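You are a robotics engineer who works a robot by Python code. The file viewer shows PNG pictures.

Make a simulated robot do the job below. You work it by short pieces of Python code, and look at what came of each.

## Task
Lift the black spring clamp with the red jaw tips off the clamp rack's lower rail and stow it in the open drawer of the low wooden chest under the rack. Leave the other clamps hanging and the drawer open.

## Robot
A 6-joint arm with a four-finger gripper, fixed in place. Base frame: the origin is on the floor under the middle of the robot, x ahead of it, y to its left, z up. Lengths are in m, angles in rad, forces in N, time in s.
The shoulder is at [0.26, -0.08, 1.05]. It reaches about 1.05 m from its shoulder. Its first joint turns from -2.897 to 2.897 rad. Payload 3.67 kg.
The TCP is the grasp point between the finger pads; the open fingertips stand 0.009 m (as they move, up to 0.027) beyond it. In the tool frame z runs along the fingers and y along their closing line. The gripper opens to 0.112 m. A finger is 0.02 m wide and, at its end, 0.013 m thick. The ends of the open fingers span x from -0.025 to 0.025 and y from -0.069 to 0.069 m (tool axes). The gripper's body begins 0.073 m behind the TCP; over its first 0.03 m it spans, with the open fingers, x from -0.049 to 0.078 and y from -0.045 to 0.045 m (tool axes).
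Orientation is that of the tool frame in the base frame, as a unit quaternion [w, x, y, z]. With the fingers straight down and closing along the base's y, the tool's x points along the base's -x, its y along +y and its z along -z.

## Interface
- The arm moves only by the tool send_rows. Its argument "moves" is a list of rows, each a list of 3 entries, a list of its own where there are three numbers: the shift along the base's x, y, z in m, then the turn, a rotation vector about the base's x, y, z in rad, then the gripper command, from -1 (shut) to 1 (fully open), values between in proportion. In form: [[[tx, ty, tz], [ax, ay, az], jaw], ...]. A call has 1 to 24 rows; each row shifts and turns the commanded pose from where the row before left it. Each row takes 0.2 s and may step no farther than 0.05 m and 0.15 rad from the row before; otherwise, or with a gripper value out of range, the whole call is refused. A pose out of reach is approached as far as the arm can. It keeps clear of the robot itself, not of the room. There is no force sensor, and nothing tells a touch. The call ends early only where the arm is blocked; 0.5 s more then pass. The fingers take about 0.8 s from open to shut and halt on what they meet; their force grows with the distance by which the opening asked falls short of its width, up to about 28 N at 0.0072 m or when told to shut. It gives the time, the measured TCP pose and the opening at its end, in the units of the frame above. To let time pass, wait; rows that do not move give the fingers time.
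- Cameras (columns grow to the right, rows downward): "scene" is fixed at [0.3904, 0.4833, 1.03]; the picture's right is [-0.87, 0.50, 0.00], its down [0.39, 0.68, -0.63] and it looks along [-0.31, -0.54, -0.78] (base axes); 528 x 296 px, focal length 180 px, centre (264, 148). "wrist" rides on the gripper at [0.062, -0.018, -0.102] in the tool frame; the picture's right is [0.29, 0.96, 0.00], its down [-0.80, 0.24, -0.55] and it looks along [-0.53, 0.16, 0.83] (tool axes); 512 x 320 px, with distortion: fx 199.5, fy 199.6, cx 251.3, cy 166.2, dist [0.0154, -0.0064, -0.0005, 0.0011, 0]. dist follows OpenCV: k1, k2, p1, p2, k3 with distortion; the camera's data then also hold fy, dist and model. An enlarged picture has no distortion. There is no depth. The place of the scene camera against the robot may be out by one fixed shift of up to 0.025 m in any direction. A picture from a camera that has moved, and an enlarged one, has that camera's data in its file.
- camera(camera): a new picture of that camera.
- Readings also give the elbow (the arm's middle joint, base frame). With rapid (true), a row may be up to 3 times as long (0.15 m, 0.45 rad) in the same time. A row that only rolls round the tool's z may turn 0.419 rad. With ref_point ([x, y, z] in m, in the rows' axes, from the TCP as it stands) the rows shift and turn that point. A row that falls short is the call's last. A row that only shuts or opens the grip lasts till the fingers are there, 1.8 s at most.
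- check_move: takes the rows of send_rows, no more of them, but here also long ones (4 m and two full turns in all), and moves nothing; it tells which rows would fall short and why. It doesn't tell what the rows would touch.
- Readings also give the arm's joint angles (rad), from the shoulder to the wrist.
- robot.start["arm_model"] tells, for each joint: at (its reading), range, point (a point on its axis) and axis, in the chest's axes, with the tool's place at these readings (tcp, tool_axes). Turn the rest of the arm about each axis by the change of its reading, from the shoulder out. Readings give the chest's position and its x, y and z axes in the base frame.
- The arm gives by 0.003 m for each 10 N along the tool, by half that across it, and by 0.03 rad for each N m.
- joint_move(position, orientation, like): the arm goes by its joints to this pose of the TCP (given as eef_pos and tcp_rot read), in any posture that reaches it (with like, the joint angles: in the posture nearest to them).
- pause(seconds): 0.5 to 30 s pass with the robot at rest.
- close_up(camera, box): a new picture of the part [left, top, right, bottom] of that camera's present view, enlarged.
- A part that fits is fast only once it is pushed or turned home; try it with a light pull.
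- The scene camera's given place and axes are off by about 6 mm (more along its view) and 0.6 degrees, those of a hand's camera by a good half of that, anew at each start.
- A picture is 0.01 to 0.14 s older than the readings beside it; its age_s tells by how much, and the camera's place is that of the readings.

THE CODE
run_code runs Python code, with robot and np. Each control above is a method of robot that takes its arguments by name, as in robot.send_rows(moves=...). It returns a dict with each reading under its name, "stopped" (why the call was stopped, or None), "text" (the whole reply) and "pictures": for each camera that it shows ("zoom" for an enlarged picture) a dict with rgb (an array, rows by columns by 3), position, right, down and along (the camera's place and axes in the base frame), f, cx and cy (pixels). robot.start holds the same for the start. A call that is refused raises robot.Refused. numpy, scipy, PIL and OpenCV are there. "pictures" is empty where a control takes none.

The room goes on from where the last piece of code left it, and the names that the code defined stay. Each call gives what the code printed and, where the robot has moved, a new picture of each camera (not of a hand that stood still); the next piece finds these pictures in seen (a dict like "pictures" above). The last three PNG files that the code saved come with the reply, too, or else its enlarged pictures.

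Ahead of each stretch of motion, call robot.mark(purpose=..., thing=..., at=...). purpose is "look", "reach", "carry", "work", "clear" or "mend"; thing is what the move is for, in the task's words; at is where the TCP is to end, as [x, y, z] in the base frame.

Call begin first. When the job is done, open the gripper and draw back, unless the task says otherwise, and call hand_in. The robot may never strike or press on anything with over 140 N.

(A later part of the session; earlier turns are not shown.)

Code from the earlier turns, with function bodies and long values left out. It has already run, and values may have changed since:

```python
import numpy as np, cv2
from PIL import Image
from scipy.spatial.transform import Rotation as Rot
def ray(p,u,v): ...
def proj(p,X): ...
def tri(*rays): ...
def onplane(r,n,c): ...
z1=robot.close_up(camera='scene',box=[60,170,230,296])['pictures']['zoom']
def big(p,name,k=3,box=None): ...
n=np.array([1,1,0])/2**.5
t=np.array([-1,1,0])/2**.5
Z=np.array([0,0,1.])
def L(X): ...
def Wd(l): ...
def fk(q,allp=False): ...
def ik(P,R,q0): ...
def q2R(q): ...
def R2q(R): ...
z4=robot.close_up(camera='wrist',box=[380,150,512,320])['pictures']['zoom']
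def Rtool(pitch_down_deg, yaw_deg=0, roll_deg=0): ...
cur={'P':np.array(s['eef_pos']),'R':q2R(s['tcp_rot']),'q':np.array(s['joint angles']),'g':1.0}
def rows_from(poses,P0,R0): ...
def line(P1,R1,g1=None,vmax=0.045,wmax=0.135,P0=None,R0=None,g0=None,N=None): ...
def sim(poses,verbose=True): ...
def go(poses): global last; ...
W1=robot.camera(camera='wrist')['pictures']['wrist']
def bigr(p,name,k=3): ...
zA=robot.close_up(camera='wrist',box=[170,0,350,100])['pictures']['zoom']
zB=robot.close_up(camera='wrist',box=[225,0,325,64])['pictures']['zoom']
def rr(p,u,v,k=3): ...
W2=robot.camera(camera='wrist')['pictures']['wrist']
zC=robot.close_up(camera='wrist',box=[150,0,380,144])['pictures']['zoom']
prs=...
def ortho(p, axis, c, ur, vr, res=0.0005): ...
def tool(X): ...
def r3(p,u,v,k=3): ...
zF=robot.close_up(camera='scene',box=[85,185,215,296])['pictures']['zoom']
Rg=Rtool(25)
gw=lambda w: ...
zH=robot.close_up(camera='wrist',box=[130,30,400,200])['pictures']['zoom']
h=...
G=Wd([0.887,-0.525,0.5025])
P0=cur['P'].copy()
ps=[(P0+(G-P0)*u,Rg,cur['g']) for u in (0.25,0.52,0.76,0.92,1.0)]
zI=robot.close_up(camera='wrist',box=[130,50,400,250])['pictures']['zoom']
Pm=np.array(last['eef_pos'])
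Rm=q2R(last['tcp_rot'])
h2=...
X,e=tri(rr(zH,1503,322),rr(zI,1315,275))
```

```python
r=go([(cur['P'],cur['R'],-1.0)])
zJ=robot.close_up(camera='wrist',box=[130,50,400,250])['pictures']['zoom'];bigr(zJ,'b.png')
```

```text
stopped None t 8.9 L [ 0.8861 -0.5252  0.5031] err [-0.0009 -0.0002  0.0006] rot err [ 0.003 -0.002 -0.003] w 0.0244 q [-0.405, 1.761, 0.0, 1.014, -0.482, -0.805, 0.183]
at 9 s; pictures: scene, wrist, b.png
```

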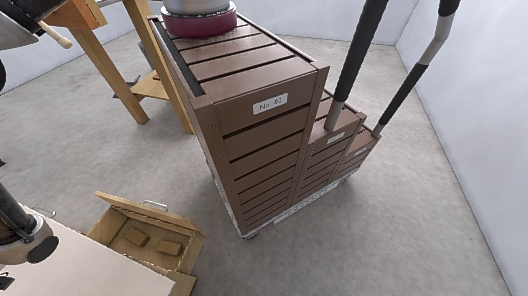

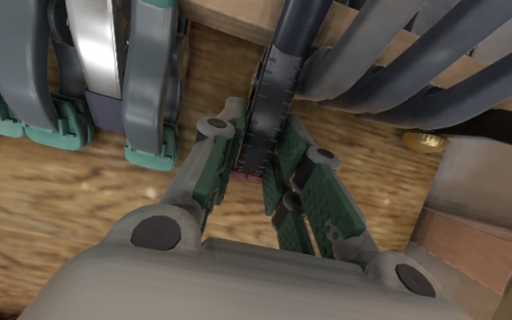

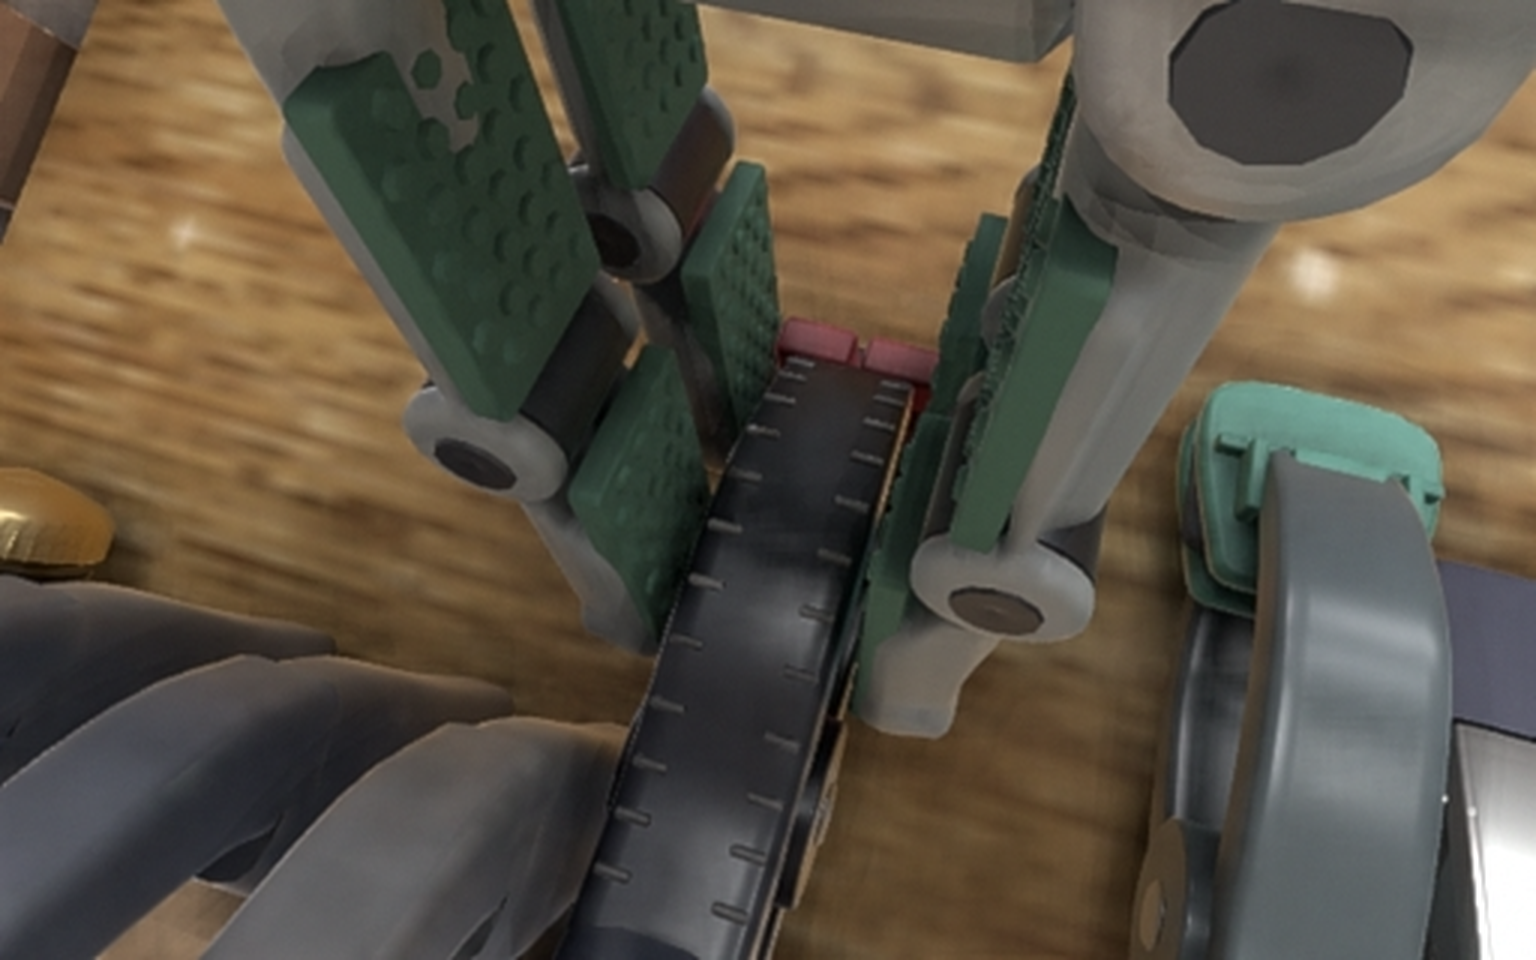

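```python
for nm,a,b in [('orange1',(975,57),(955,326)),('orange1 left',(932,25),(925,300))]:
    X,e=tri(rr(zA,*a),rr(W2,*b));print(nm,L(X),e)
bars1=[(637,250),(607,232),(583,226),(555,218),(521,205),(432,177),(398,168),(366,158),(330,145)]
bars2=[(1138,425),(1186,435),(1240,443),(1305,463),(1480,500)]
for b in bars2:
    res=[(tri(r3(W1,*a),rr(W2,*b)),a) for a in bars1];res.sort(key=lambda x:x[0][1][0])
    print(b,[(L(x[0][0]).round(3).tolist(),x[0][1][0]) for x in res[:2]])
for px in [(975,57),(1092,92),(1170,247),(480,22)]:
    print(px,[L(onplane(rr(zA,*px),n,c)).round(3).tolist() for c in (0.82,0.86,0.90)])
def ort(p,c,name):
    im=ortho(p,'n',c,(0.3,0.8),(0.5,0.95),0.0006);return im
Image.fromarray(np.hstack([ort(W1,0.9,''),ort(W2,0.9,'')])).save('a.png')
```

```text
orange1 [ 0.8669 -0.5655  0.6573] [0.002, 0.002]
orange1 left [ 0.8585 -0.5501  0.6632] [0.0005, 0.0005]
(1138, 425) [([0.849, -0.65, 0.622], 0.0008), ([0.863, -0.664, 0.624], 0.0087)]
(1186, 435) [([0.85, -0.669, 0.623], 0.0001), ([0.832, -0.654, 0.62], 0.007)]
(1240, 443) [([0.848, -0.689, 0.623], 0.0003), ([0.828, -0.671, 0.621], 0.0076)]
(1305, 463) [([0.85, -0.714, 0.621], 0.0002), ([0.827, -0.692, 0.619], 0.0095)]
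(1480, 500) [([0.849, -0.777, 0.621], 0.0005), ([0.87, -0.803, 0.625], 0.0081)]
(975, 57) [[0.82, -0.564, 0.66], [0.86, -0.564, 0.658], [0.9, -0.563, 0.656]]
(1092, 92) [[0.82, -0.595, 0.66], [0.86, -0.597, 0.658], [0.9, -0.6, 0.656]]
(1170, 247) [[0.82, -0.622, 0.629], [0.86, -0.627, 0.624], [0.9, -0.632, 0.62]]
(480, 22) [[0.82, -0.433, 0.633], [0.86, -0.422, 0.628], [0.9, -0.41, 0.624]]
at 9 s; pictures: a.png
```

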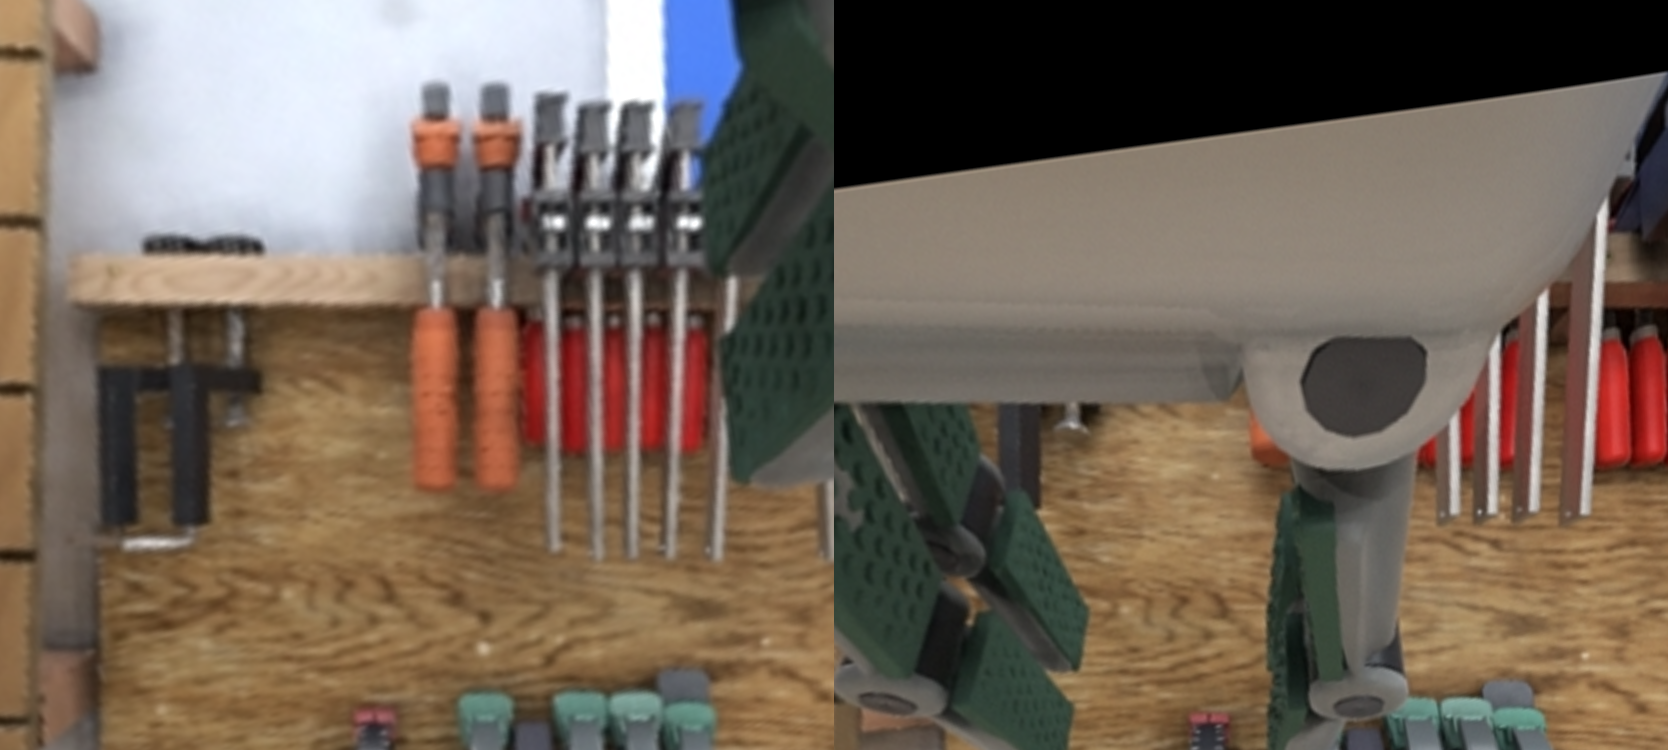

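```python
def Rdr(alpha,beta,sign=-1):
    # fingers down, tool x along sign*t; alpha tips the fingers toward the wall, beta tips them toward -t
    x=sign*t;z=-Z;R0=np.c_[x,np.cross(z,x),z]
    return (Rot.from_rotvec(-t*np.radians(alpha))*Rot.from_rotvec(-n*np.radians(beta))).as_matrix()@R0
print(L(Rdr(15,10)[:,2]),L(Rdr(15,10)[:,0]))
lift=[(Wd([0.887+dn,-0.525+dt,0.5025+dz]),Rtool(p),-1.0) for dn,dt,dz,p in [(0,0,0.008,25),(-0.001,-0.001,0.024,25),(-0.004,-0.002,0.045,23.8),(-0.012,-0.003,0.067,21),(-0.022,-0.003,0.086,18),(-0.034,-0.003,0.097,16),(-0.055,-0.003,0.101,16),(-0.085,-0.002,0.101,17),(-0.12,0.0,0.098,20),(-0.15,0.003,0.093,25)]]
qs=sim(lift)
for sign in (-1,1):
  for (nn,tt,al,be) in [(0.615,-0.37,15,6),(0.62,-0.36,18,6),(0.575,-0.385,4,6)]:
    for zz in (0.17,0.155,0.14,0.13):
        P=Wd([nn,tt,zz]);R=Rdr(al,be,sign)
        q,e=ik(P,R,[-0.6,1.9,0,0.8,0,0.3,0.2+1.57*(-sign)])
        print(sign,nn,tt,al,be,zz,np.round(q,2),round(e,4))
for zz in (0.17,0.155,0.145,0.135):
    ps=lift+[(Wd([0.58,-0.37,0.42]),Rdr(5,6),-1),(Wd([0.615,-0.37,zz]),Rdr(15,6),-1)]
    print(zz,robot.check_move(moves=rows_from(ps,cur['P'],cur['R']))['text'])
```

```text
[ 0.2549 -0.1736 -0.9513] [-0.0449 -0.9848  0.1677]
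[ 0.887  -0.525   0.5105] [-0.4   1.75  0.    1.03 -0.49 -0.8   0.19] err 0.0000 elbow [ 0.51 -0.39  0.94] wrist [ 0.67 -0.52  0.61]
[ 0.886  -0.526   0.5265] [-0.4   1.7   0.    1.09 -0.48 -0.82  0.18] err 0.0000 elbow [ 0.51 -0.4   0.96] wrist [ 0.67 -0.53  0.63]
[ 0.883  -0.527   0.5475] [-0.4   1.65  0.    1.17 -0.48 -0.86  0.16] err 0.0000 elbow [ 0.52 -0.4   0.98] wrist [ 0.67 -0.53  0.64]
[ 0.875  -0.528   0.5695] [-0.39  1.61  0.    1.25 -0.46 -0.94  0.14] err 0.0000 elbow [ 0.52 -0.4   0.99] wrist [ 0.65 -0.53  0.65]
[ 0.865  -0.528   0.5885] [-0.38  1.57  0.    1.32 -0.45 -1.03  0.11] err 0.0000 elbow [ 0.52 -0.41  1.01] wrist [ 0.64 -0.53  0.66]
[ 0.853  -0.528   0.5995] [-0.37  1.55  0.    1.38 -0.45 -1.1   0.1 ] err 0.0000 elbow [ 0.52 -0.41  1.02] wrist [ 0.63 -0.53  0.66]
[ 0.832  -0.528   0.6035] [-0.35  1.53  0.    1.46 -0.46 -1.15  0.07] err 0.0000 elbow [ 0.51 -0.42  1.03] wrist [ 0.6  -0.53  0.67]
[ 0.802  -0.527   0.6035] [-0.33  1.5   0.    1.56 -0.47 -1.2   0.04] err 0.0000 elbow [ 0.51 -0.43  1.04] wrist [ 0.58 -0.53  0.67]
[ 0.767  -0.525   0.6005] [-0.31  1.46  0.    1.67 -0.48 -1.21  0.01] err 0.0000 elbow [ 0.51 -0.44  1.06] wrist [ 0.54 -0.52  0.68]
[ 0.737  -0.522   0.5955] [-0.29  1.42  0.    1.76 -0.48 -1.17 -0.02] err 0.0000 elbow [ 0.5  -0.44  1.07] wrist [ 0.52 -0.52  0.7 ]
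-1 0.615 -0.37 15 6 0.17 [-0.53  2.06  0.    0.81  1.64 -0.03  2.83] 0.0493
-1 0.615 -0.37 15 6 0.155 [-0.53  2.06  0.    0.81  1.61 -0.03  2.86] 0.064
-1 0.615 -0.37 15 6 0.14 [-0.54  2.06  0.    0.82  1.6  -0.03  2.88] 0.0786
-1 0.615 -0.37 15 6 0.13 [-0.54  2.06  0.    0.82  1.59 -0.03  2.88] 0.0884
-1 0.62 -0.36 18 6 0.17 [-0.57  2.06  0.    0.8   1.51 -0.03  3.  ] 0.0517
-1 0.62 -0.36 18 6 0.155 [-0.57  2.06  0.    0.8   1.51 -0.03  3.  ] 0.0662
-1 0.62 -0.36 18 6 0.14 [-0.57  2.06  0.    0.81  1.51 -0.03  3.  ] 0.0807
-1 0.62 -0.36 18 6 0.13 [-0.57  2.06  0.    0.81  1.51 -0.03  3.  ] 0.0905
-1 0.575 -0.385 4 6 0.17 [-0.37  2.06  0.    0.88  2.57 -0.1   1.73] 0.0438
-1 0.575 -0.385 4 6 0.155 [-0.37  2.06  0.    0.89  2.56 -0.09  1.74] 0.0585
-1 0.575 -0.385 4 6 0.14 [-0.37  2.06  0.    0.89  2.55 -0.09  1.75] 0.0731
-1 0.575 -0.385 4 6 0.13 [-0.37  2.06  0.    0.9   2.54 -0.08  1.75] 0.0829
1 0.615 -0.37 15 6 0.17 [-0.53  2.06  0.    0.81  1.64 -0.03 -0.32] 0.0493
1 0.615 -0.37 15 6 0.155 [-0.53  2.06  0.    0.81  1.61 -0.03 -0.29] 0.064
1 0.615 -0.37 15 6 0.14 [-0.54  2.06  0.    0.81  1.6  -0.03 -0.27] 0.0786
1 0.615 -0.37 15 6 0.13 [-0.54  2.06  0.    0.82  1.59 -0.03 -0.26] 0.0884
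1 0.62 -0.36 18 6 0.17 [-0.6   2.06  0.    0.8   1.36 -0.05  0.04] 0.0516
1 0.62 -0.36 18 6 0.155 [-0.59  2.06  0.    0.81  1.39 -0.04 -0.  ] 0.0661
1 0.62 -0.36 18 6 0.14 [-0.59  2.06  0.    0.81  1.42 -0.04 -0.03] 0.0807
1 0.62 -0.36 18 6 0.13 [-0.58  2.06  0.    0.81  1.43 -0.04 -0.05] 0.0904
1 0.575 -0.385 4 6 0.17 [-0.49  2.06  0.    1.07 -1.72  0.08  3.  ] 0.0414
1 0.575 -0.385 4 6 0.155 [-0.49  2.06  0.    1.07 -1.73  0.08  3.  ] 0.0546
1 0.575 -0.385 4 6 0.14 [-0.49  2.06  0.    1.08 -1.73  0.08  3.  ] 0.0685
1 0.575 -0.385 4 6 0.13 [-0.49  2.06  0.    1.08 -1.73  0.08  3.  ] 0.0779
0.17 would fall short: row 11, 12 (row 11: the arm can't take that pose from this posture; short by 0.01 m and 0.07 rad; no clear posture reaches the last pose from here)
0.155 would fall short: row 11, 12 (row 11: the arm can't take that pose from this posture; short by 0.01 m and 0.07 rad; no clear posture reaches the last pose from here)
0.145 would fall short: row 11, 12 (row 11: the arm can't take that pose from this posture; short by 0.01 m and 0.07 rad; no clear posture reaches the last pose from here)
0.135 would fall short: row 11, 12 (row 11: the arm can't take that pose from this posture; short by 0.01 m and 0.07 rad; no clear posture reaches the last pose from here)
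at 9 s; pictures: scene, wrist
```

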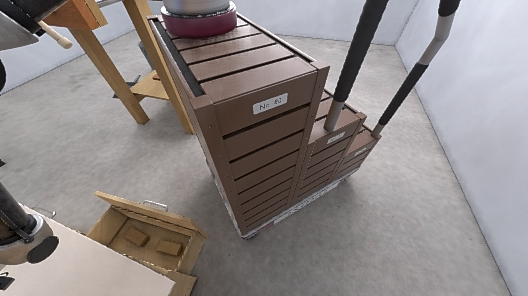

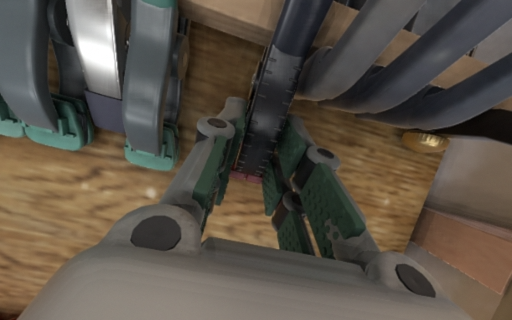

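```python
robot.mark(purpose='carry',thing='black spring clamp with the red jaw tips',at=lift[-1][0].tolist())
r=go(lift)
W4=robot.camera(camera='wrist')['pictures']['wrist'];bigr(W4,'a.png')
zK=robot.close_up(camera='wrist',box=[130,50,400,250])['pictures']['zoom'];bigr(zK,'b.png')
```

```text
stopped None t 11.4 L [ 0.7365 -0.5229  0.5974] err [-0.0005 -0.0009  0.0019] rot err [ 0.007 -0.002 -0.004] w 0.0244 q [-0.291, 1.414, 0.0, 1.777, -0.482, -1.185, -0.023]
at 11 s; pictures: scene, wrist, a.png, b.png
```

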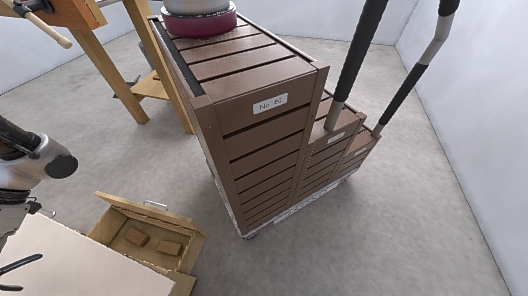

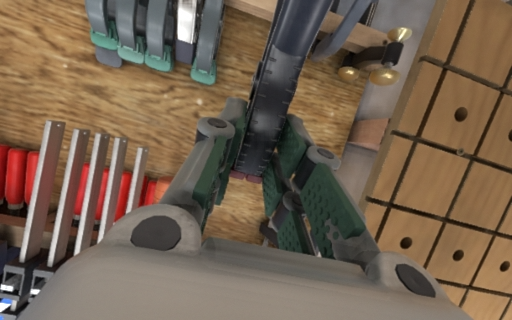

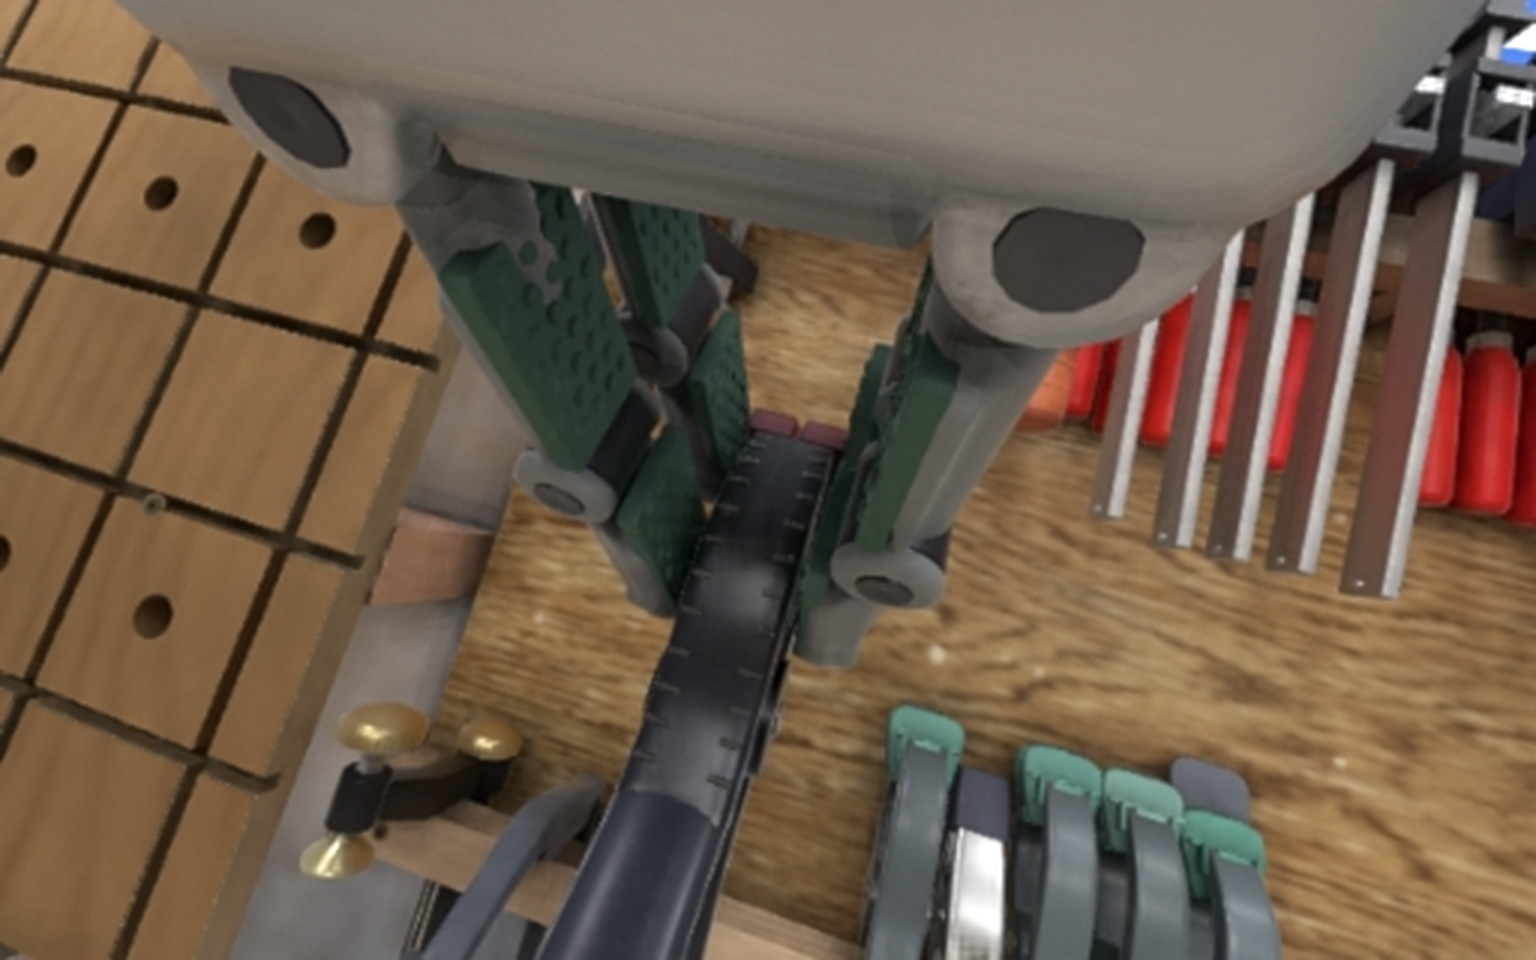

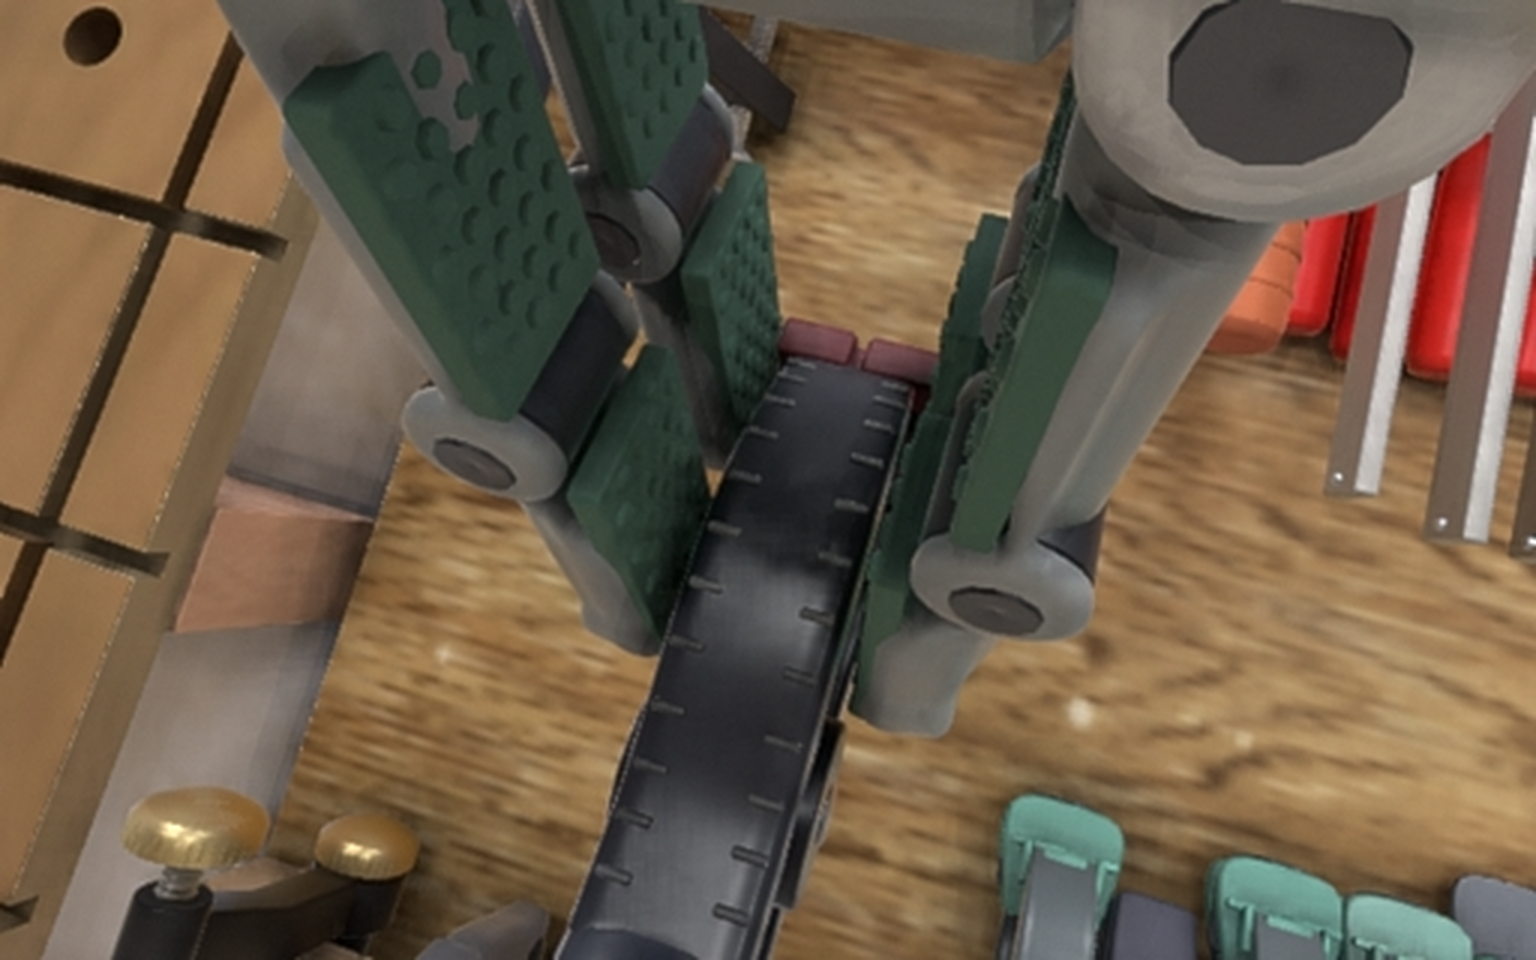

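```python
Pm=np.array(last['eef_pos']);Rm=q2R(last['tcp_rot'])
zL=robot.close_up(camera='scene',box=[0,215,110,296])['pictures']['zoom'];big(zL,'a.png')
X,e=tri(r3(z1,1157,757),r3(z4,1160,265));print('carcass corner',L(X),e)
X,e=tri(r3(z1,1008,792),r3(z4,1308,280));print('white corner',L(X),e)
for zz in (0.2,0.21,0.22):
    print(zz,L(onplane(r3(z4,140,420),Z,zz)),L(onplane(r3(z4,450,340),Z,zz)),L(onplane(r3(z4,930,148),Z,zz)))
for zz in (0.3,0.32):
    print(zz,'white edge wrist',L(onplane(r3(z4,200,562),Z,zz)),L(onplane(r3(z4,1308,280),Z,zz)),'scene',L(onplane(r3(z1,0,283),Z,zz)),L(onplane(r3(z1,1008,792),Z,zz)))
```

```text
carcass corner [ 0.6638 -0.2028  0.2737] [0.0417, 0.0417]
white corner [ 0.6677 -0.2114  0.3234] [0.0014, 0.0014]
0.2 [ 0.6591 -0.7123  0.2   ] [ 0.6818 -0.5279  0.2   ] [ 0.6638 -0.2751  0.2   ]
0.21 [ 0.648  -0.7081  0.21  ] [ 0.6702 -0.5277  0.21  ] [ 0.6526 -0.2803  0.21  ]
0.22 [ 0.6369 -0.7039  0.22  ] [ 0.6585 -0.5275  0.22  ] [ 0.6414 -0.2856  0.22  ]
0.3 white edge wrist [ 0.6636 -0.6893  0.3   ] [ 0.7055 -0.1907  0.3   ] scene [ 0.6116 -0.9148  0.3   ] [ 0.6684 -0.2193  0.3   ]
0.32 white edge wrist [ 0.6349 -0.6797  0.32  ] [ 0.6745 -0.2089  0.32  ] scene [ 0.6117 -0.8879  0.32  ] [ 0.667  -0.2115  0.32  ]
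at 11 s; pictures: a.png
```

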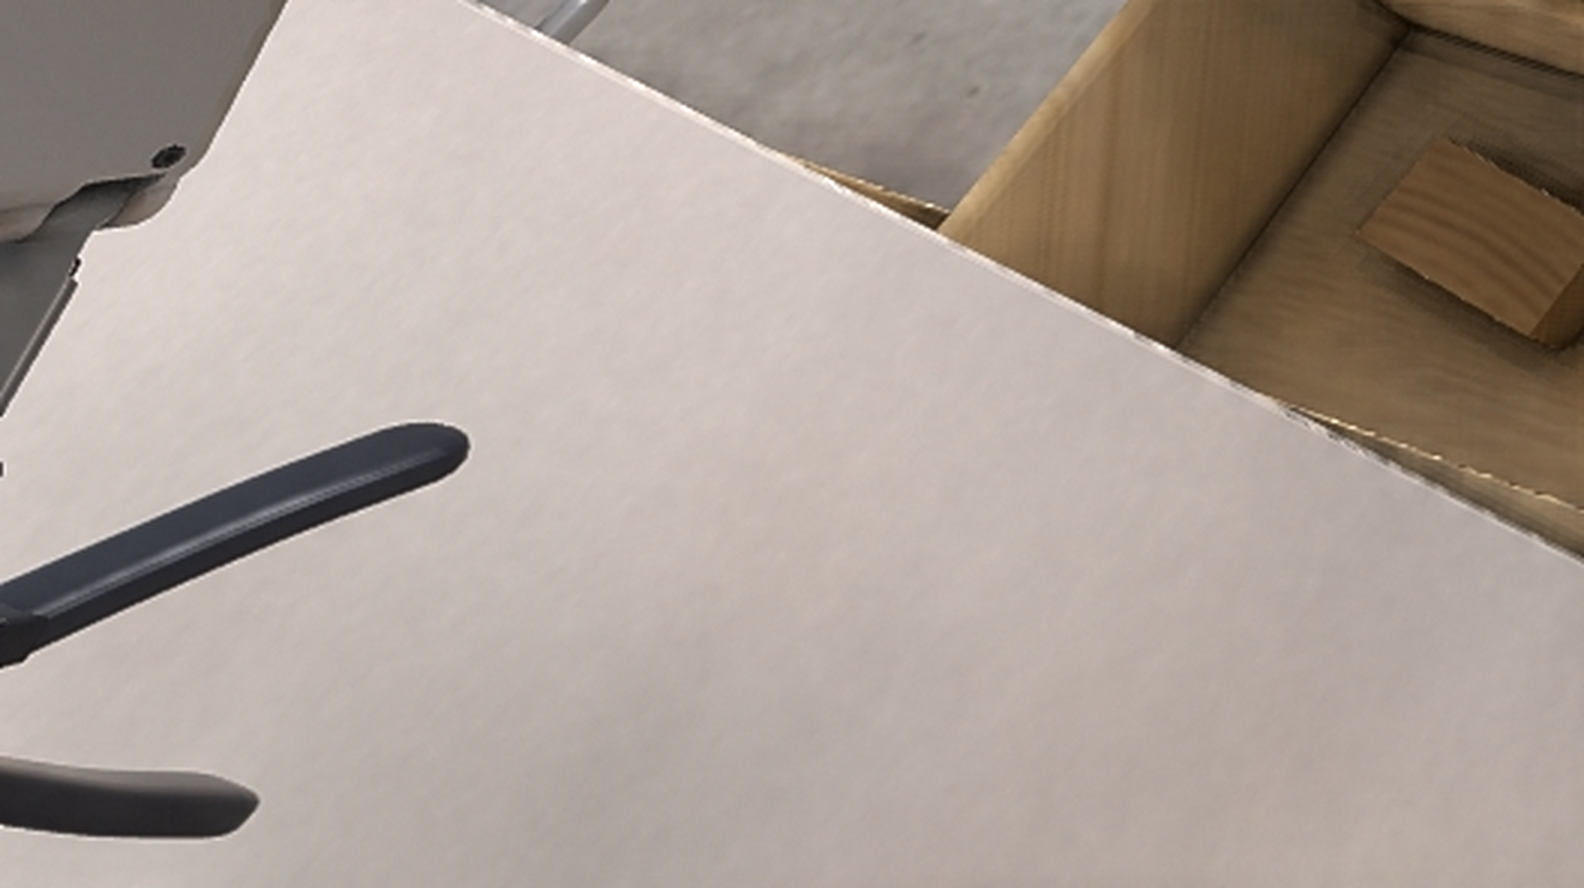

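```python
for nm,px in [('front end',(468,445)),('back end',(258,802)),('back low',(215,838)),('front top',(415,422)),('crotch',(20,665))]:
    X=onplane(r3(zL,*px),Rm[:,1],Rm[:,1]@Pm);print(nm,L(X),tool(X))
HB=np.array([0.115,0,0.085]);JB=np.array([0.012,0,0.044]);HF=np.array([0.135,0,0.015])
def lowest(nn,tt,al,be,sign=1,q0=[-0.4,1.9,0,1.0,1.4,-0.25,-0.3]):
    R=Rdr(al,be,sign);lo,hi=0.15,0.35
    for i in range(12):
        m=(lo+hi)/2;q,e=ik(Wd([nn,tt,m]),R,q0)
        if e<3e-4 and q[1]<2.045: hi=m;qq=q
        else: lo=m
    return hi,qq,R
for (nn,tt,al,be) in [(0.575,-0.50,0,0),(0.575,-0.50,4,8),(0.575,-0.50,4,15),(0.575,-0.50,4,22),(0.575,-0.47,4,15),(0.575,-0.45,4,15),(0.58,-0.47,10,15),(0.58,-0.52,10,15),(0.58,-0.55,10,15),(0.585,-0.50,15,15),(0.585,-0.50,15,22)]:
    zz,q,R=lowest(nn,tt,al,be);P=Wd([nn,tt,zz])
    print((nn,tt,al,be),round(zz,3),np.round(q,2),'HB',L(P+R@HB).round(3),'JB',L(P+R@JB).round(3))
```

```text
front end [ 0.6977 -0.5224  0.4788] [ 0.124  -0.      0.0142]
back end [ 0.7681 -0.5226  0.4552] [ 0.1161 -0.      0.088 ]
back low [ 0.7748 -0.5226  0.4576] [ 0.1111 -0.      0.0931]
front top [ 0.695  -0.5224  0.4945] [ 0.1108 -0.      0.0052]
crotch [ 0.7458 -0.5227  0.5257] [0.0613 0.     0.0384]
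(0.575, -0.5, 0, 0) 0.239 [-0.39  2.04  0.    0.78 -0.    0.31  1.18] HB [ 0.575 -0.385  0.154] JB [ 0.575 -0.488  0.195]
(0.575, -0.5, 4, 8) 0.232 [-0.17  2.04  0.    0.79  2.72 -0.18 -1.77] HB [ 0.582 -0.398  0.132] JB [ 0.578 -0.494  0.187]
(0.575, -0.5, 4, 15) 0.234 [-0.26  2.04  0.    0.75  2.24 -0.25 -1.21] HB [ 0.583 -0.411  0.123] JB [ 0.578 -0.5    0.189]
(0.575, -0.5, 4, 22) 0.24 [-0.36  2.04  0.    0.75  1.92 -0.34 -0.82] HB [ 0.584 -0.425  0.118] JB [ 0.578 -0.505  0.195]
(0.575, -0.47, 4, 15) 0.231 [-0.33  2.04  0.    0.78  2.17 -0.25 -1.08] HB [ 0.583 -0.381  0.119] JB [ 0.578 -0.47   0.185]
(0.575, -0.45, 4, 15) 0.229 [-0.37  2.04  0.    0.79  2.14 -0.25 -1.  ] HB [ 0.583 -0.361  0.117] JB [ 0.578 -0.45   0.183]
(0.58, -0.47, 10, 15) 0.229 [-0.36  2.04  0.    0.79  1.8  -0.17 -0.65] HB [ 0.599 -0.381  0.119] JB [ 0.588 -0.47   0.184]
(0.58, -0.52, 10, 15) 0.235 [-0.24  2.04  0.    0.75  2.01 -0.15 -0.99] HB [ 0.599 -0.431  0.124] JB [ 0.588 -0.52   0.19 ]
(0.58, -0.55, 10, 15) 0.239 [-0.16  2.04  0.    0.72  2.18 -0.14 -1.23] HB [ 0.599 -0.461  0.129] JB [ 0.588 -0.55   0.194]
(0.585, -0.5, 15, 15) 0.233 [-0.37  2.04  0.    0.8   1.25 -0.14 -0.08] HB [ 0.614 -0.411  0.125] JB [ 0.597 -0.5    0.189]
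(0.585, -0.5, 15, 22) 0.24 [-0.44  2.04  0.    0.83  1.21 -0.29  0.03] HB [ 0.617 -0.425  0.122] JB [ 0.597 -0.505  0.196]
at 11 s; pictures: none, as the robot has not moved
```

```python
HB=np.array([0.111,0,0.093])
Ra=Rdr(5,16,1);PA=Wd([0.572,-0.445,0.465])
def ease(u): return 0.5*u+0.5*(3*u*u-2*u**3)
rv=Rot.from_matrix(Ra@cur['R'].T).as_rotvec();print(np.linalg.norm(rv))
N=int(np.ceil(np.linalg.norm(rv)*1.25/0.145))
P0=cur['P'].copy();tr=[]
for u in np.arange(1,N+1)/N:
    e=ease(u);l=L(P0)+(L(PA)-L(P0))*np.array([1-(1-e)**1.5,e,e**1.5])
    tr.append((Wd(l),Rot.from_rotvec(rv*e).as_matrix()@cur['R'],-1.0))
down=[(Wd([0.572+0.005*u,-0.445,0.465-0.235*u]),Ra,-1.0) for u in np.arange(1,7)/6]
qs=sim(tr+down)
print([L(P+R@HB).round(2).tolist() for P,R,g in tr])
print(robot.check_move(moves=rows_from(tr+down,cur['P'],cur['R']))['text'])
for zz in (0.225,0.22,0.215):
    print(zz,robot.check_move(moves=rows_from(tr+down+[(Wd([0.577,-0.445,zz]),Ra,-1)],cur['P'],cur['R']))['text'])
```

```text
1.7115911325222615
[ 0.7273 -0.5189  0.5945] [-0.31  1.41  0.    1.8  -0.42 -1.17  0.  ] err 0.0000 elbow [ 0.51 -0.43  1.08] wrist [ 0.52 -0.51  0.7 ]
[ 0.715  -0.515   0.5919] [-0.34  1.4   0.    1.84 -0.33 -1.16  0.04] err 0.0000 elbow [ 0.51 -0.42  1.08] wrist [ 0.51 -0.49  0.7 ]
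[ 0.7008 -0.5103  0.5878] [-0.37  1.39  0.    1.87 -0.24 -1.15  0.08] err 0.0000 elbow [ 0.52 -0.41  1.09] wrist [ 0.5  -0.48  0.71]
[ 0.6854 -0.505   0.5819] [-0.41  1.38  0.    1.9  -0.13 -1.12  0.14] err 0.0000 elbow [ 0.52 -0.4   1.09] wrist [ 0.49 -0.46  0.71]
[ 0.6694 -0.4992  0.5745] [-0.45  1.37  0.    1.92 -0.02 -1.08  0.21] err 0.0000 elbow [ 0.53 -0.38  1.09] wrist [ 0.49 -0.44  0.72]
[ 0.6533 -0.493   0.5654] [-0.49  1.37  0.    1.93  0.09 -1.02  0.28] err 0.0000 elbow [ 0.53 -0.37  1.1 ] wrist [ 0.49 -0.42  0.72]
[ 0.6378 -0.4867  0.555 ] [-0.52  1.37  0.    1.93  0.19 -0.94  0.35] err 0.0000 elbow [ 0.54 -0.35  1.1 ] wrist [ 0.49 -0.41  0.72]
[ 0.6232 -0.4803  0.5435] [-0.55  1.37  0.    1.91  0.3  -0.85  0.41] err 0.0000 elbow [ 0.54 -0.34  1.1 ] wrist [ 0.49 -0.4   0.72]
[ 0.61   -0.474   0.5312] [-0.57  1.37  0.    1.89  0.4  -0.74  0.45] err 0.0000 elbow [ 0.54 -0.33  1.1 ] wrist [ 0.5  -0.39  0.72]
[ 0.5986 -0.4678  0.5185] [-0.58  1.37  0.    1.85  0.5  -0.64  0.47] err 0.0000 elbow [ 0.54 -0.33  1.09] wrist [ 0.51 -0.38  0.72]
[ 0.5891 -0.462   0.5058] [-0.59  1.38  0.    1.8   0.62 -0.53  0.46] err 0.0000 elbow [ 0.54 -0.32  1.09] wrist [ 0.52 -0.38  0.71]
[ 0.5818 -0.4567  0.4936] [-0.58  1.4   0.    1.74  0.76 -0.43  0.4 ] err 0.0000 elbow [ 0.54 -0.33  1.08] wrist [ 0.53 -0.38  0.71]
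[ 0.5765 -0.452   0.4824] [-0.56  1.41  0.    1.68  0.95 -0.34  0.27] err 0.0000 elbow [ 0.54 -0.34  1.08] wrist [ 0.54 -0.38  0.7 ]
[ 0.5733 -0.4481  0.4727] [-0.52  1.42  0.    1.62  1.19 -0.28  0.06] err 0.0000 elbow [ 0.54 -0.35  1.07] wrist [ 0.54 -0.38  0.7 ]
[ 0.572 -0.445  0.465] [-0.49  1.43  0.    1.58  1.43 -0.24 -0.16] err 0.0000 elbow [ 0.53 -0.36  1.07] wrist [ 0.55 -0.38  0.69]
[ 0.5728 -0.445   0.4258] [-0.49  1.53  0.    1.48  1.44 -0.24 -0.18] err 0.0000 elbow [ 0.53 -0.36  1.03] wrist [ 0.55 -0.38  0.65]
[ 0.5737 -0.445   0.3867] [-0.48  1.62  0.    1.37  1.49 -0.24 -0.23] err 0.0000 elbow [ 0.53 -0.37  0.99] wrist [ 0.55 -0.38  0.61]
[ 0.5745 -0.445   0.3475] [-0.47  1.71  0.    1.26  1.57 -0.24 -0.33] err 0.0000 elbow [ 0.52 -0.37  0.95] wrist [ 0.55 -0.38  0.57]
[ 0.5753 -0.445   0.3083] [-0.45  1.81  0.    1.12  1.69 -0.24 -0.47] err 0.0000 elbow [ 0.51 -0.37  0.91] wrist [ 0.56 -0.38  0.53]
[ 0.5762 -0.445   0.2692] [-0.43  1.92  0.    0.97  1.85 -0.24 -0.65] err 0.0000 elbow [ 0.49 -0.37  0.87] wrist [ 0.56 -0.38  0.5 ]
[ 0.577 -0.445  0.23 ] [-0.4   2.04  0.    0.8   2.03 -0.25 -0.87] err 0.0000 elbow [ 0.46 -0.37  0.82] wrist [ 0.56 -0.38  0.46]
[[0.76, -0.52, 0.45], [0.75, -0.51, 0.45], [0.73, -0.5, 0.45], [0.71, -0.49, 0.44], [0.69, -0.48, 0.43], [0.67, -0.47, 0.42], [0.65, -0.45, 0.41], [0.63, -0.44, 0.4], [0.61, -0.43, 0.39], [0.6, -0.41, 0.39], [0.59, -0.4, 0.38], [0.59, -0.39, 0.37], [0.58, -0.38, 0.36], [0.58, -0.37, 0.35], [0.58, -0.36, 0.35]]
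every row is in reach
0.225 every row is in reach
0.22 every row is in reach
0.215 would fall short: row 22 (row 22: joint 2 at its end (1 is at the shoulder); short by 0.005 m and 0.0 rad; another posture of the arm reaches the last pose)
at 11 s; pictures: scene, wrist
```

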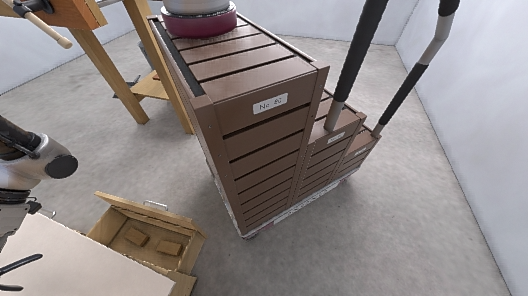

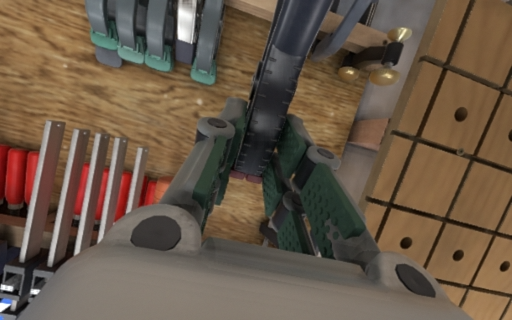

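```python
for zz in (0.205,0.19,0.17):
    print(zz,robot.check_move(moves=rows_from(tr+down+[(Wd([0.577,-0.445,zz]),Ra,-1)],cur['P'],cur['R']))['text'])
robot.mark(purpose='carry',thing='black spring clamp with the red jaw tips',at=Wd([0.577,-0.445,0.222]).tolist())
r=go(tr)
W5=robot.camera(camera='wrist')['pictures']['wrist'];big(W5,'a.png')
zM=robot.close_up(camera='scene',box=[20,130,260,296])['pictures']['zoom'];big(zM,'b.png')
```

```text
0.205 would fall short: row 22 (row 22: joint 2 at its end (1 is at the shoulder); short by 0.015 m and 0.0 rad; no clear posture reaches the last pose from here)
0.19 would fall short: row 22 (row 22: joint 2 at its end (1 is at the shoulder); short by 0.03 m and 0.0 rad; no clear posture reaches the last pose from here)
0.17 would fall short: row 22 (row 22: joint 2 at its end (1 is at the shoulder); short by 0.05 m and 0.0 rad; no clear posture reaches the last pose from here)
stopped None t 14.9 L [ 0.572  -0.4432  0.4636] err [ 0.      0.0018 -0.0014] rot err [ 0.    -0.002 -0.004] w 0.0244 q [-0.499, 1.431, 0.0, 1.583, 1.412, -0.25, -0.129]
at 15 s; pictures: scene, wrist, a.png, b.png
```

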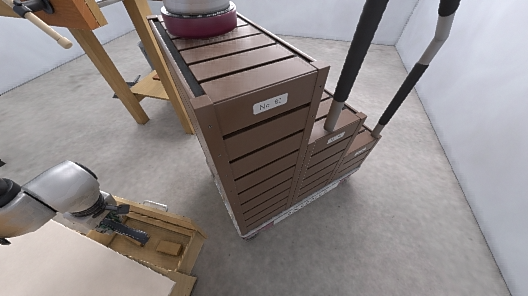

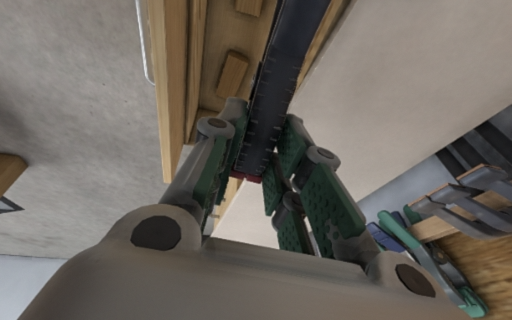

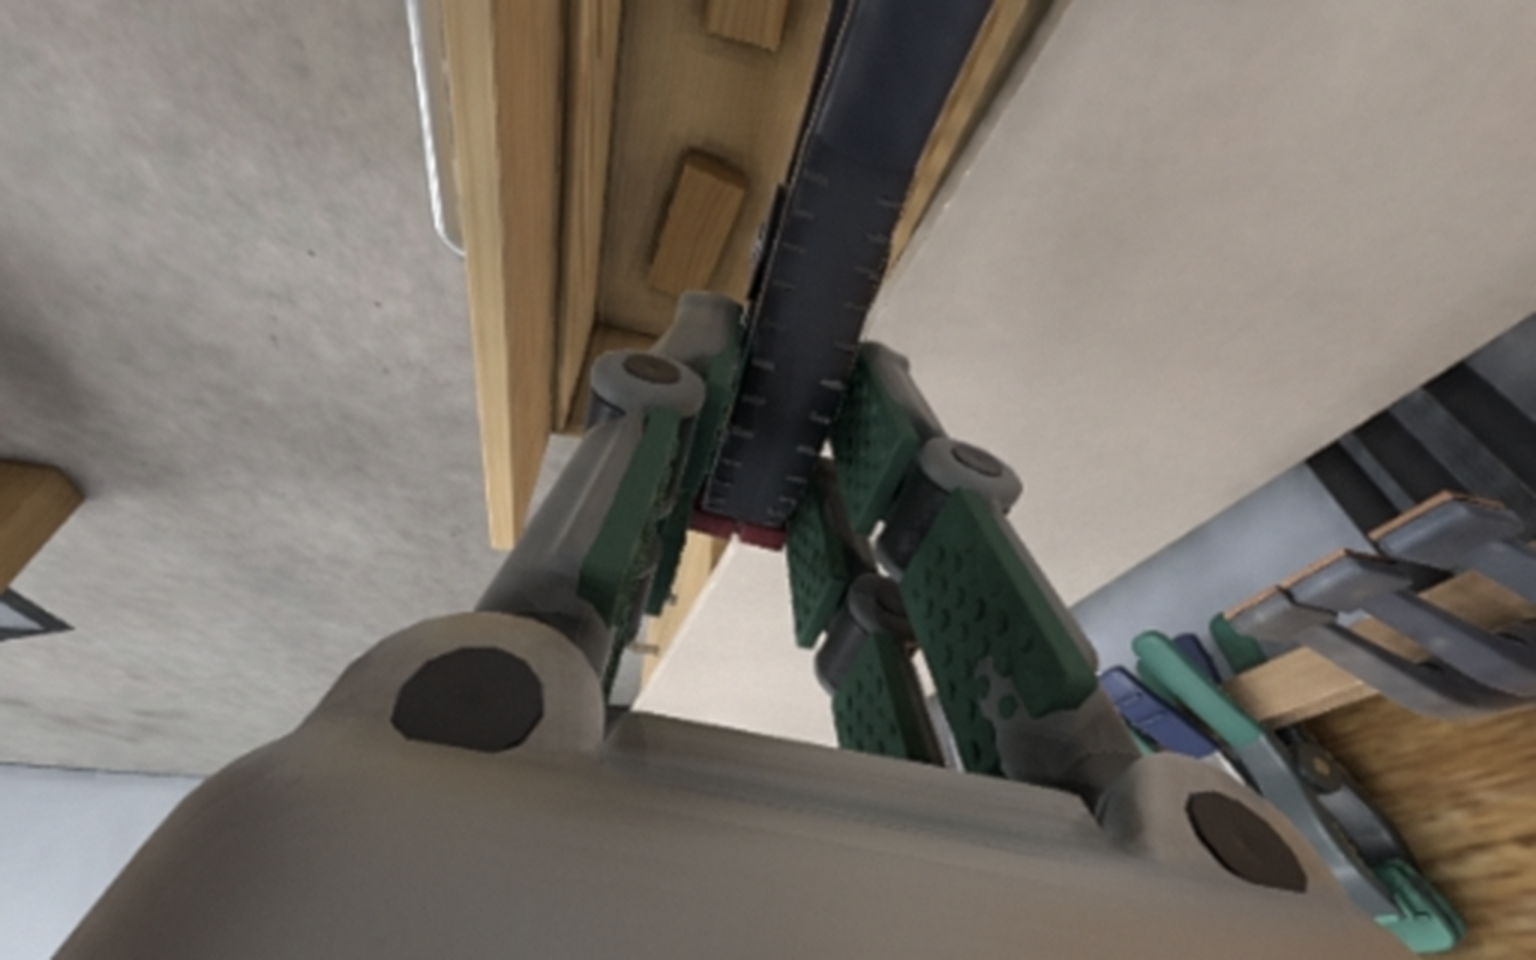

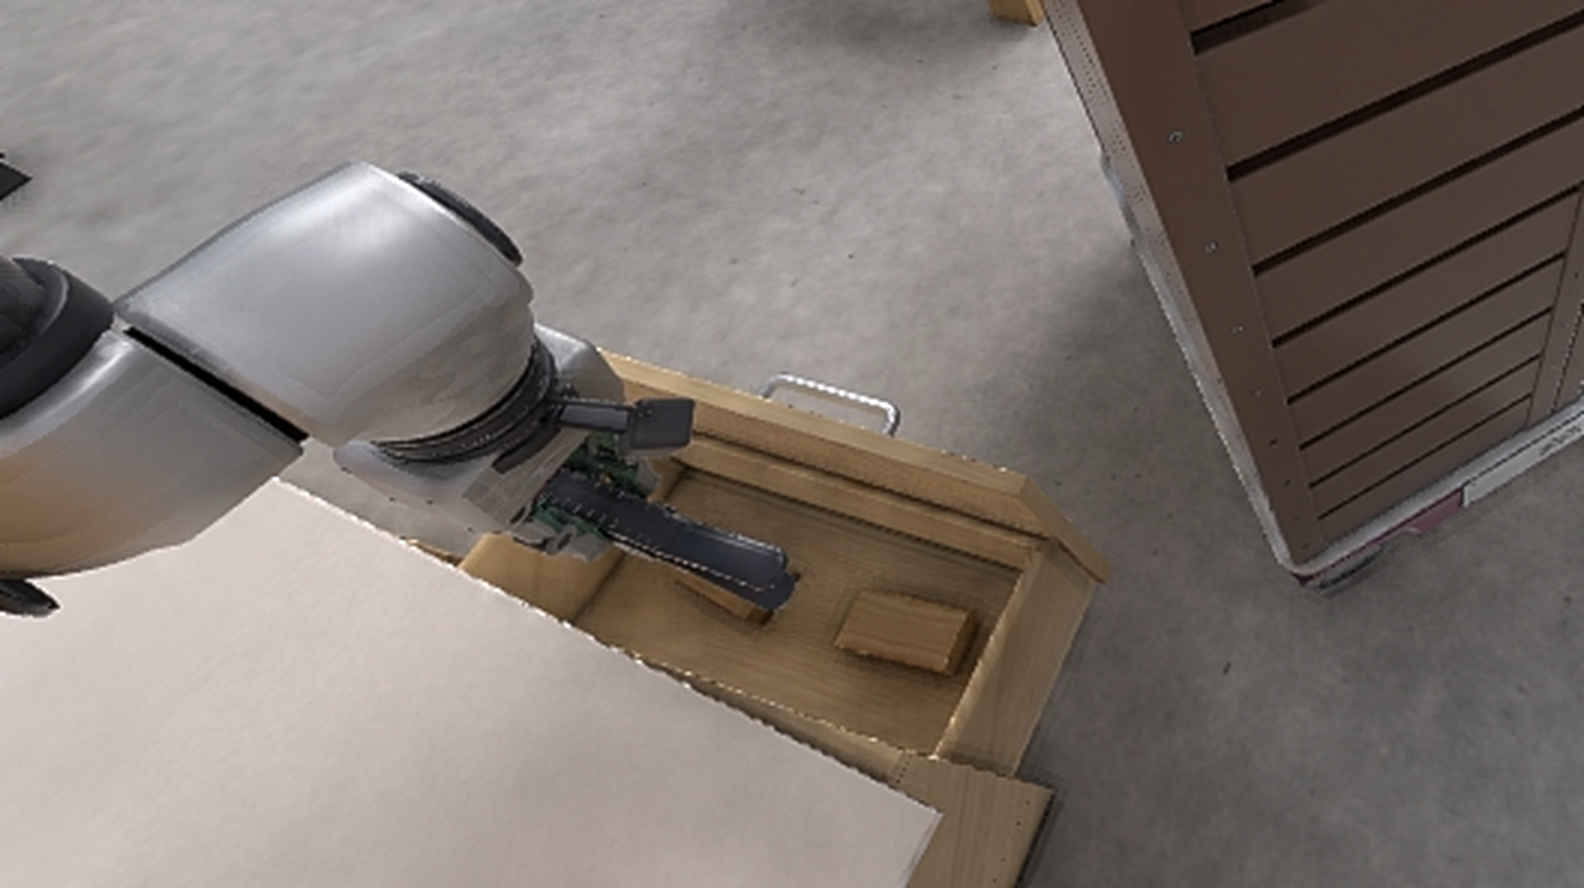

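```python
zN=robot.close_up(camera='wrist',box=[130,0,380,156])['pictures']['zoom'];big(zN,'a.png')
for px in [(497,0),(505,300),(513,548)]: print('panel inner top',L(onplane(r3(W5,*px),Z,0.307)))
for px in [(1075,0),(880,310),(640,705)]: print('white edge',L(onplane(r3(W5,*px),Z,0.323)))
for px in [(1010,0),(895,230)]: print('rail edge',L(onplane(r3(W5,*px),Z,0.303)))
for nm,a,b in [('b1 a',(650,342),(650,288)),('b1 b',(772,408),(687,162)),('b1 c',(712,487),(745,187)),('b2 a',(886,441),(707,33)),('b2 d',(840,525),(778,52)),('floor corner',(618,262),(598,325)),('panel corner',(347,70),(513,548))]:
    X,e=tri(r3(zF,*a),r3(W5,*b));print(nm,L(X),e)
```

```text
panel inner top [ 0.485 -0.42   0.307]
panel inner top [ 0.4836 -0.5269  0.307 ]
panel inner top [ 0.4822 -0.7241  0.307 ]
white edge [ 0.6483 -0.3706  0.323 ]
white edge [ 0.638  -0.4777  0.323 ]
white edge [ 0.5999 -0.9467  0.323 ]
rail edge [ 0.6379 -0.3775  0.303 ]
rail edge [ 0.6361 -0.4535  0.303 ]
b1 a [ 0.5394 -0.7044 -0.0114] [0.0002, 0.0002]
b1 b [ 0.5551 -0.5482  0.0628] [0.0032, 0.0032]
b1 c [ 0.602  -0.5563  0.0583] [0.0035, 0.0035]
b2 a [ 0.5529 -0.4675  0.0657] [0.0032, 0.0032]
b2 d [ 0.5995 -0.4646  0.0679] [0.0032, 0.0032]
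floor corner [ 0.4947 -0.7726 -0.0233] [0.0041, 0.0041]
panel corner [ 0.4871 -0.7151  0.3134] [0.0033, 0.0033]
at 15 s; pictures: a.png
```

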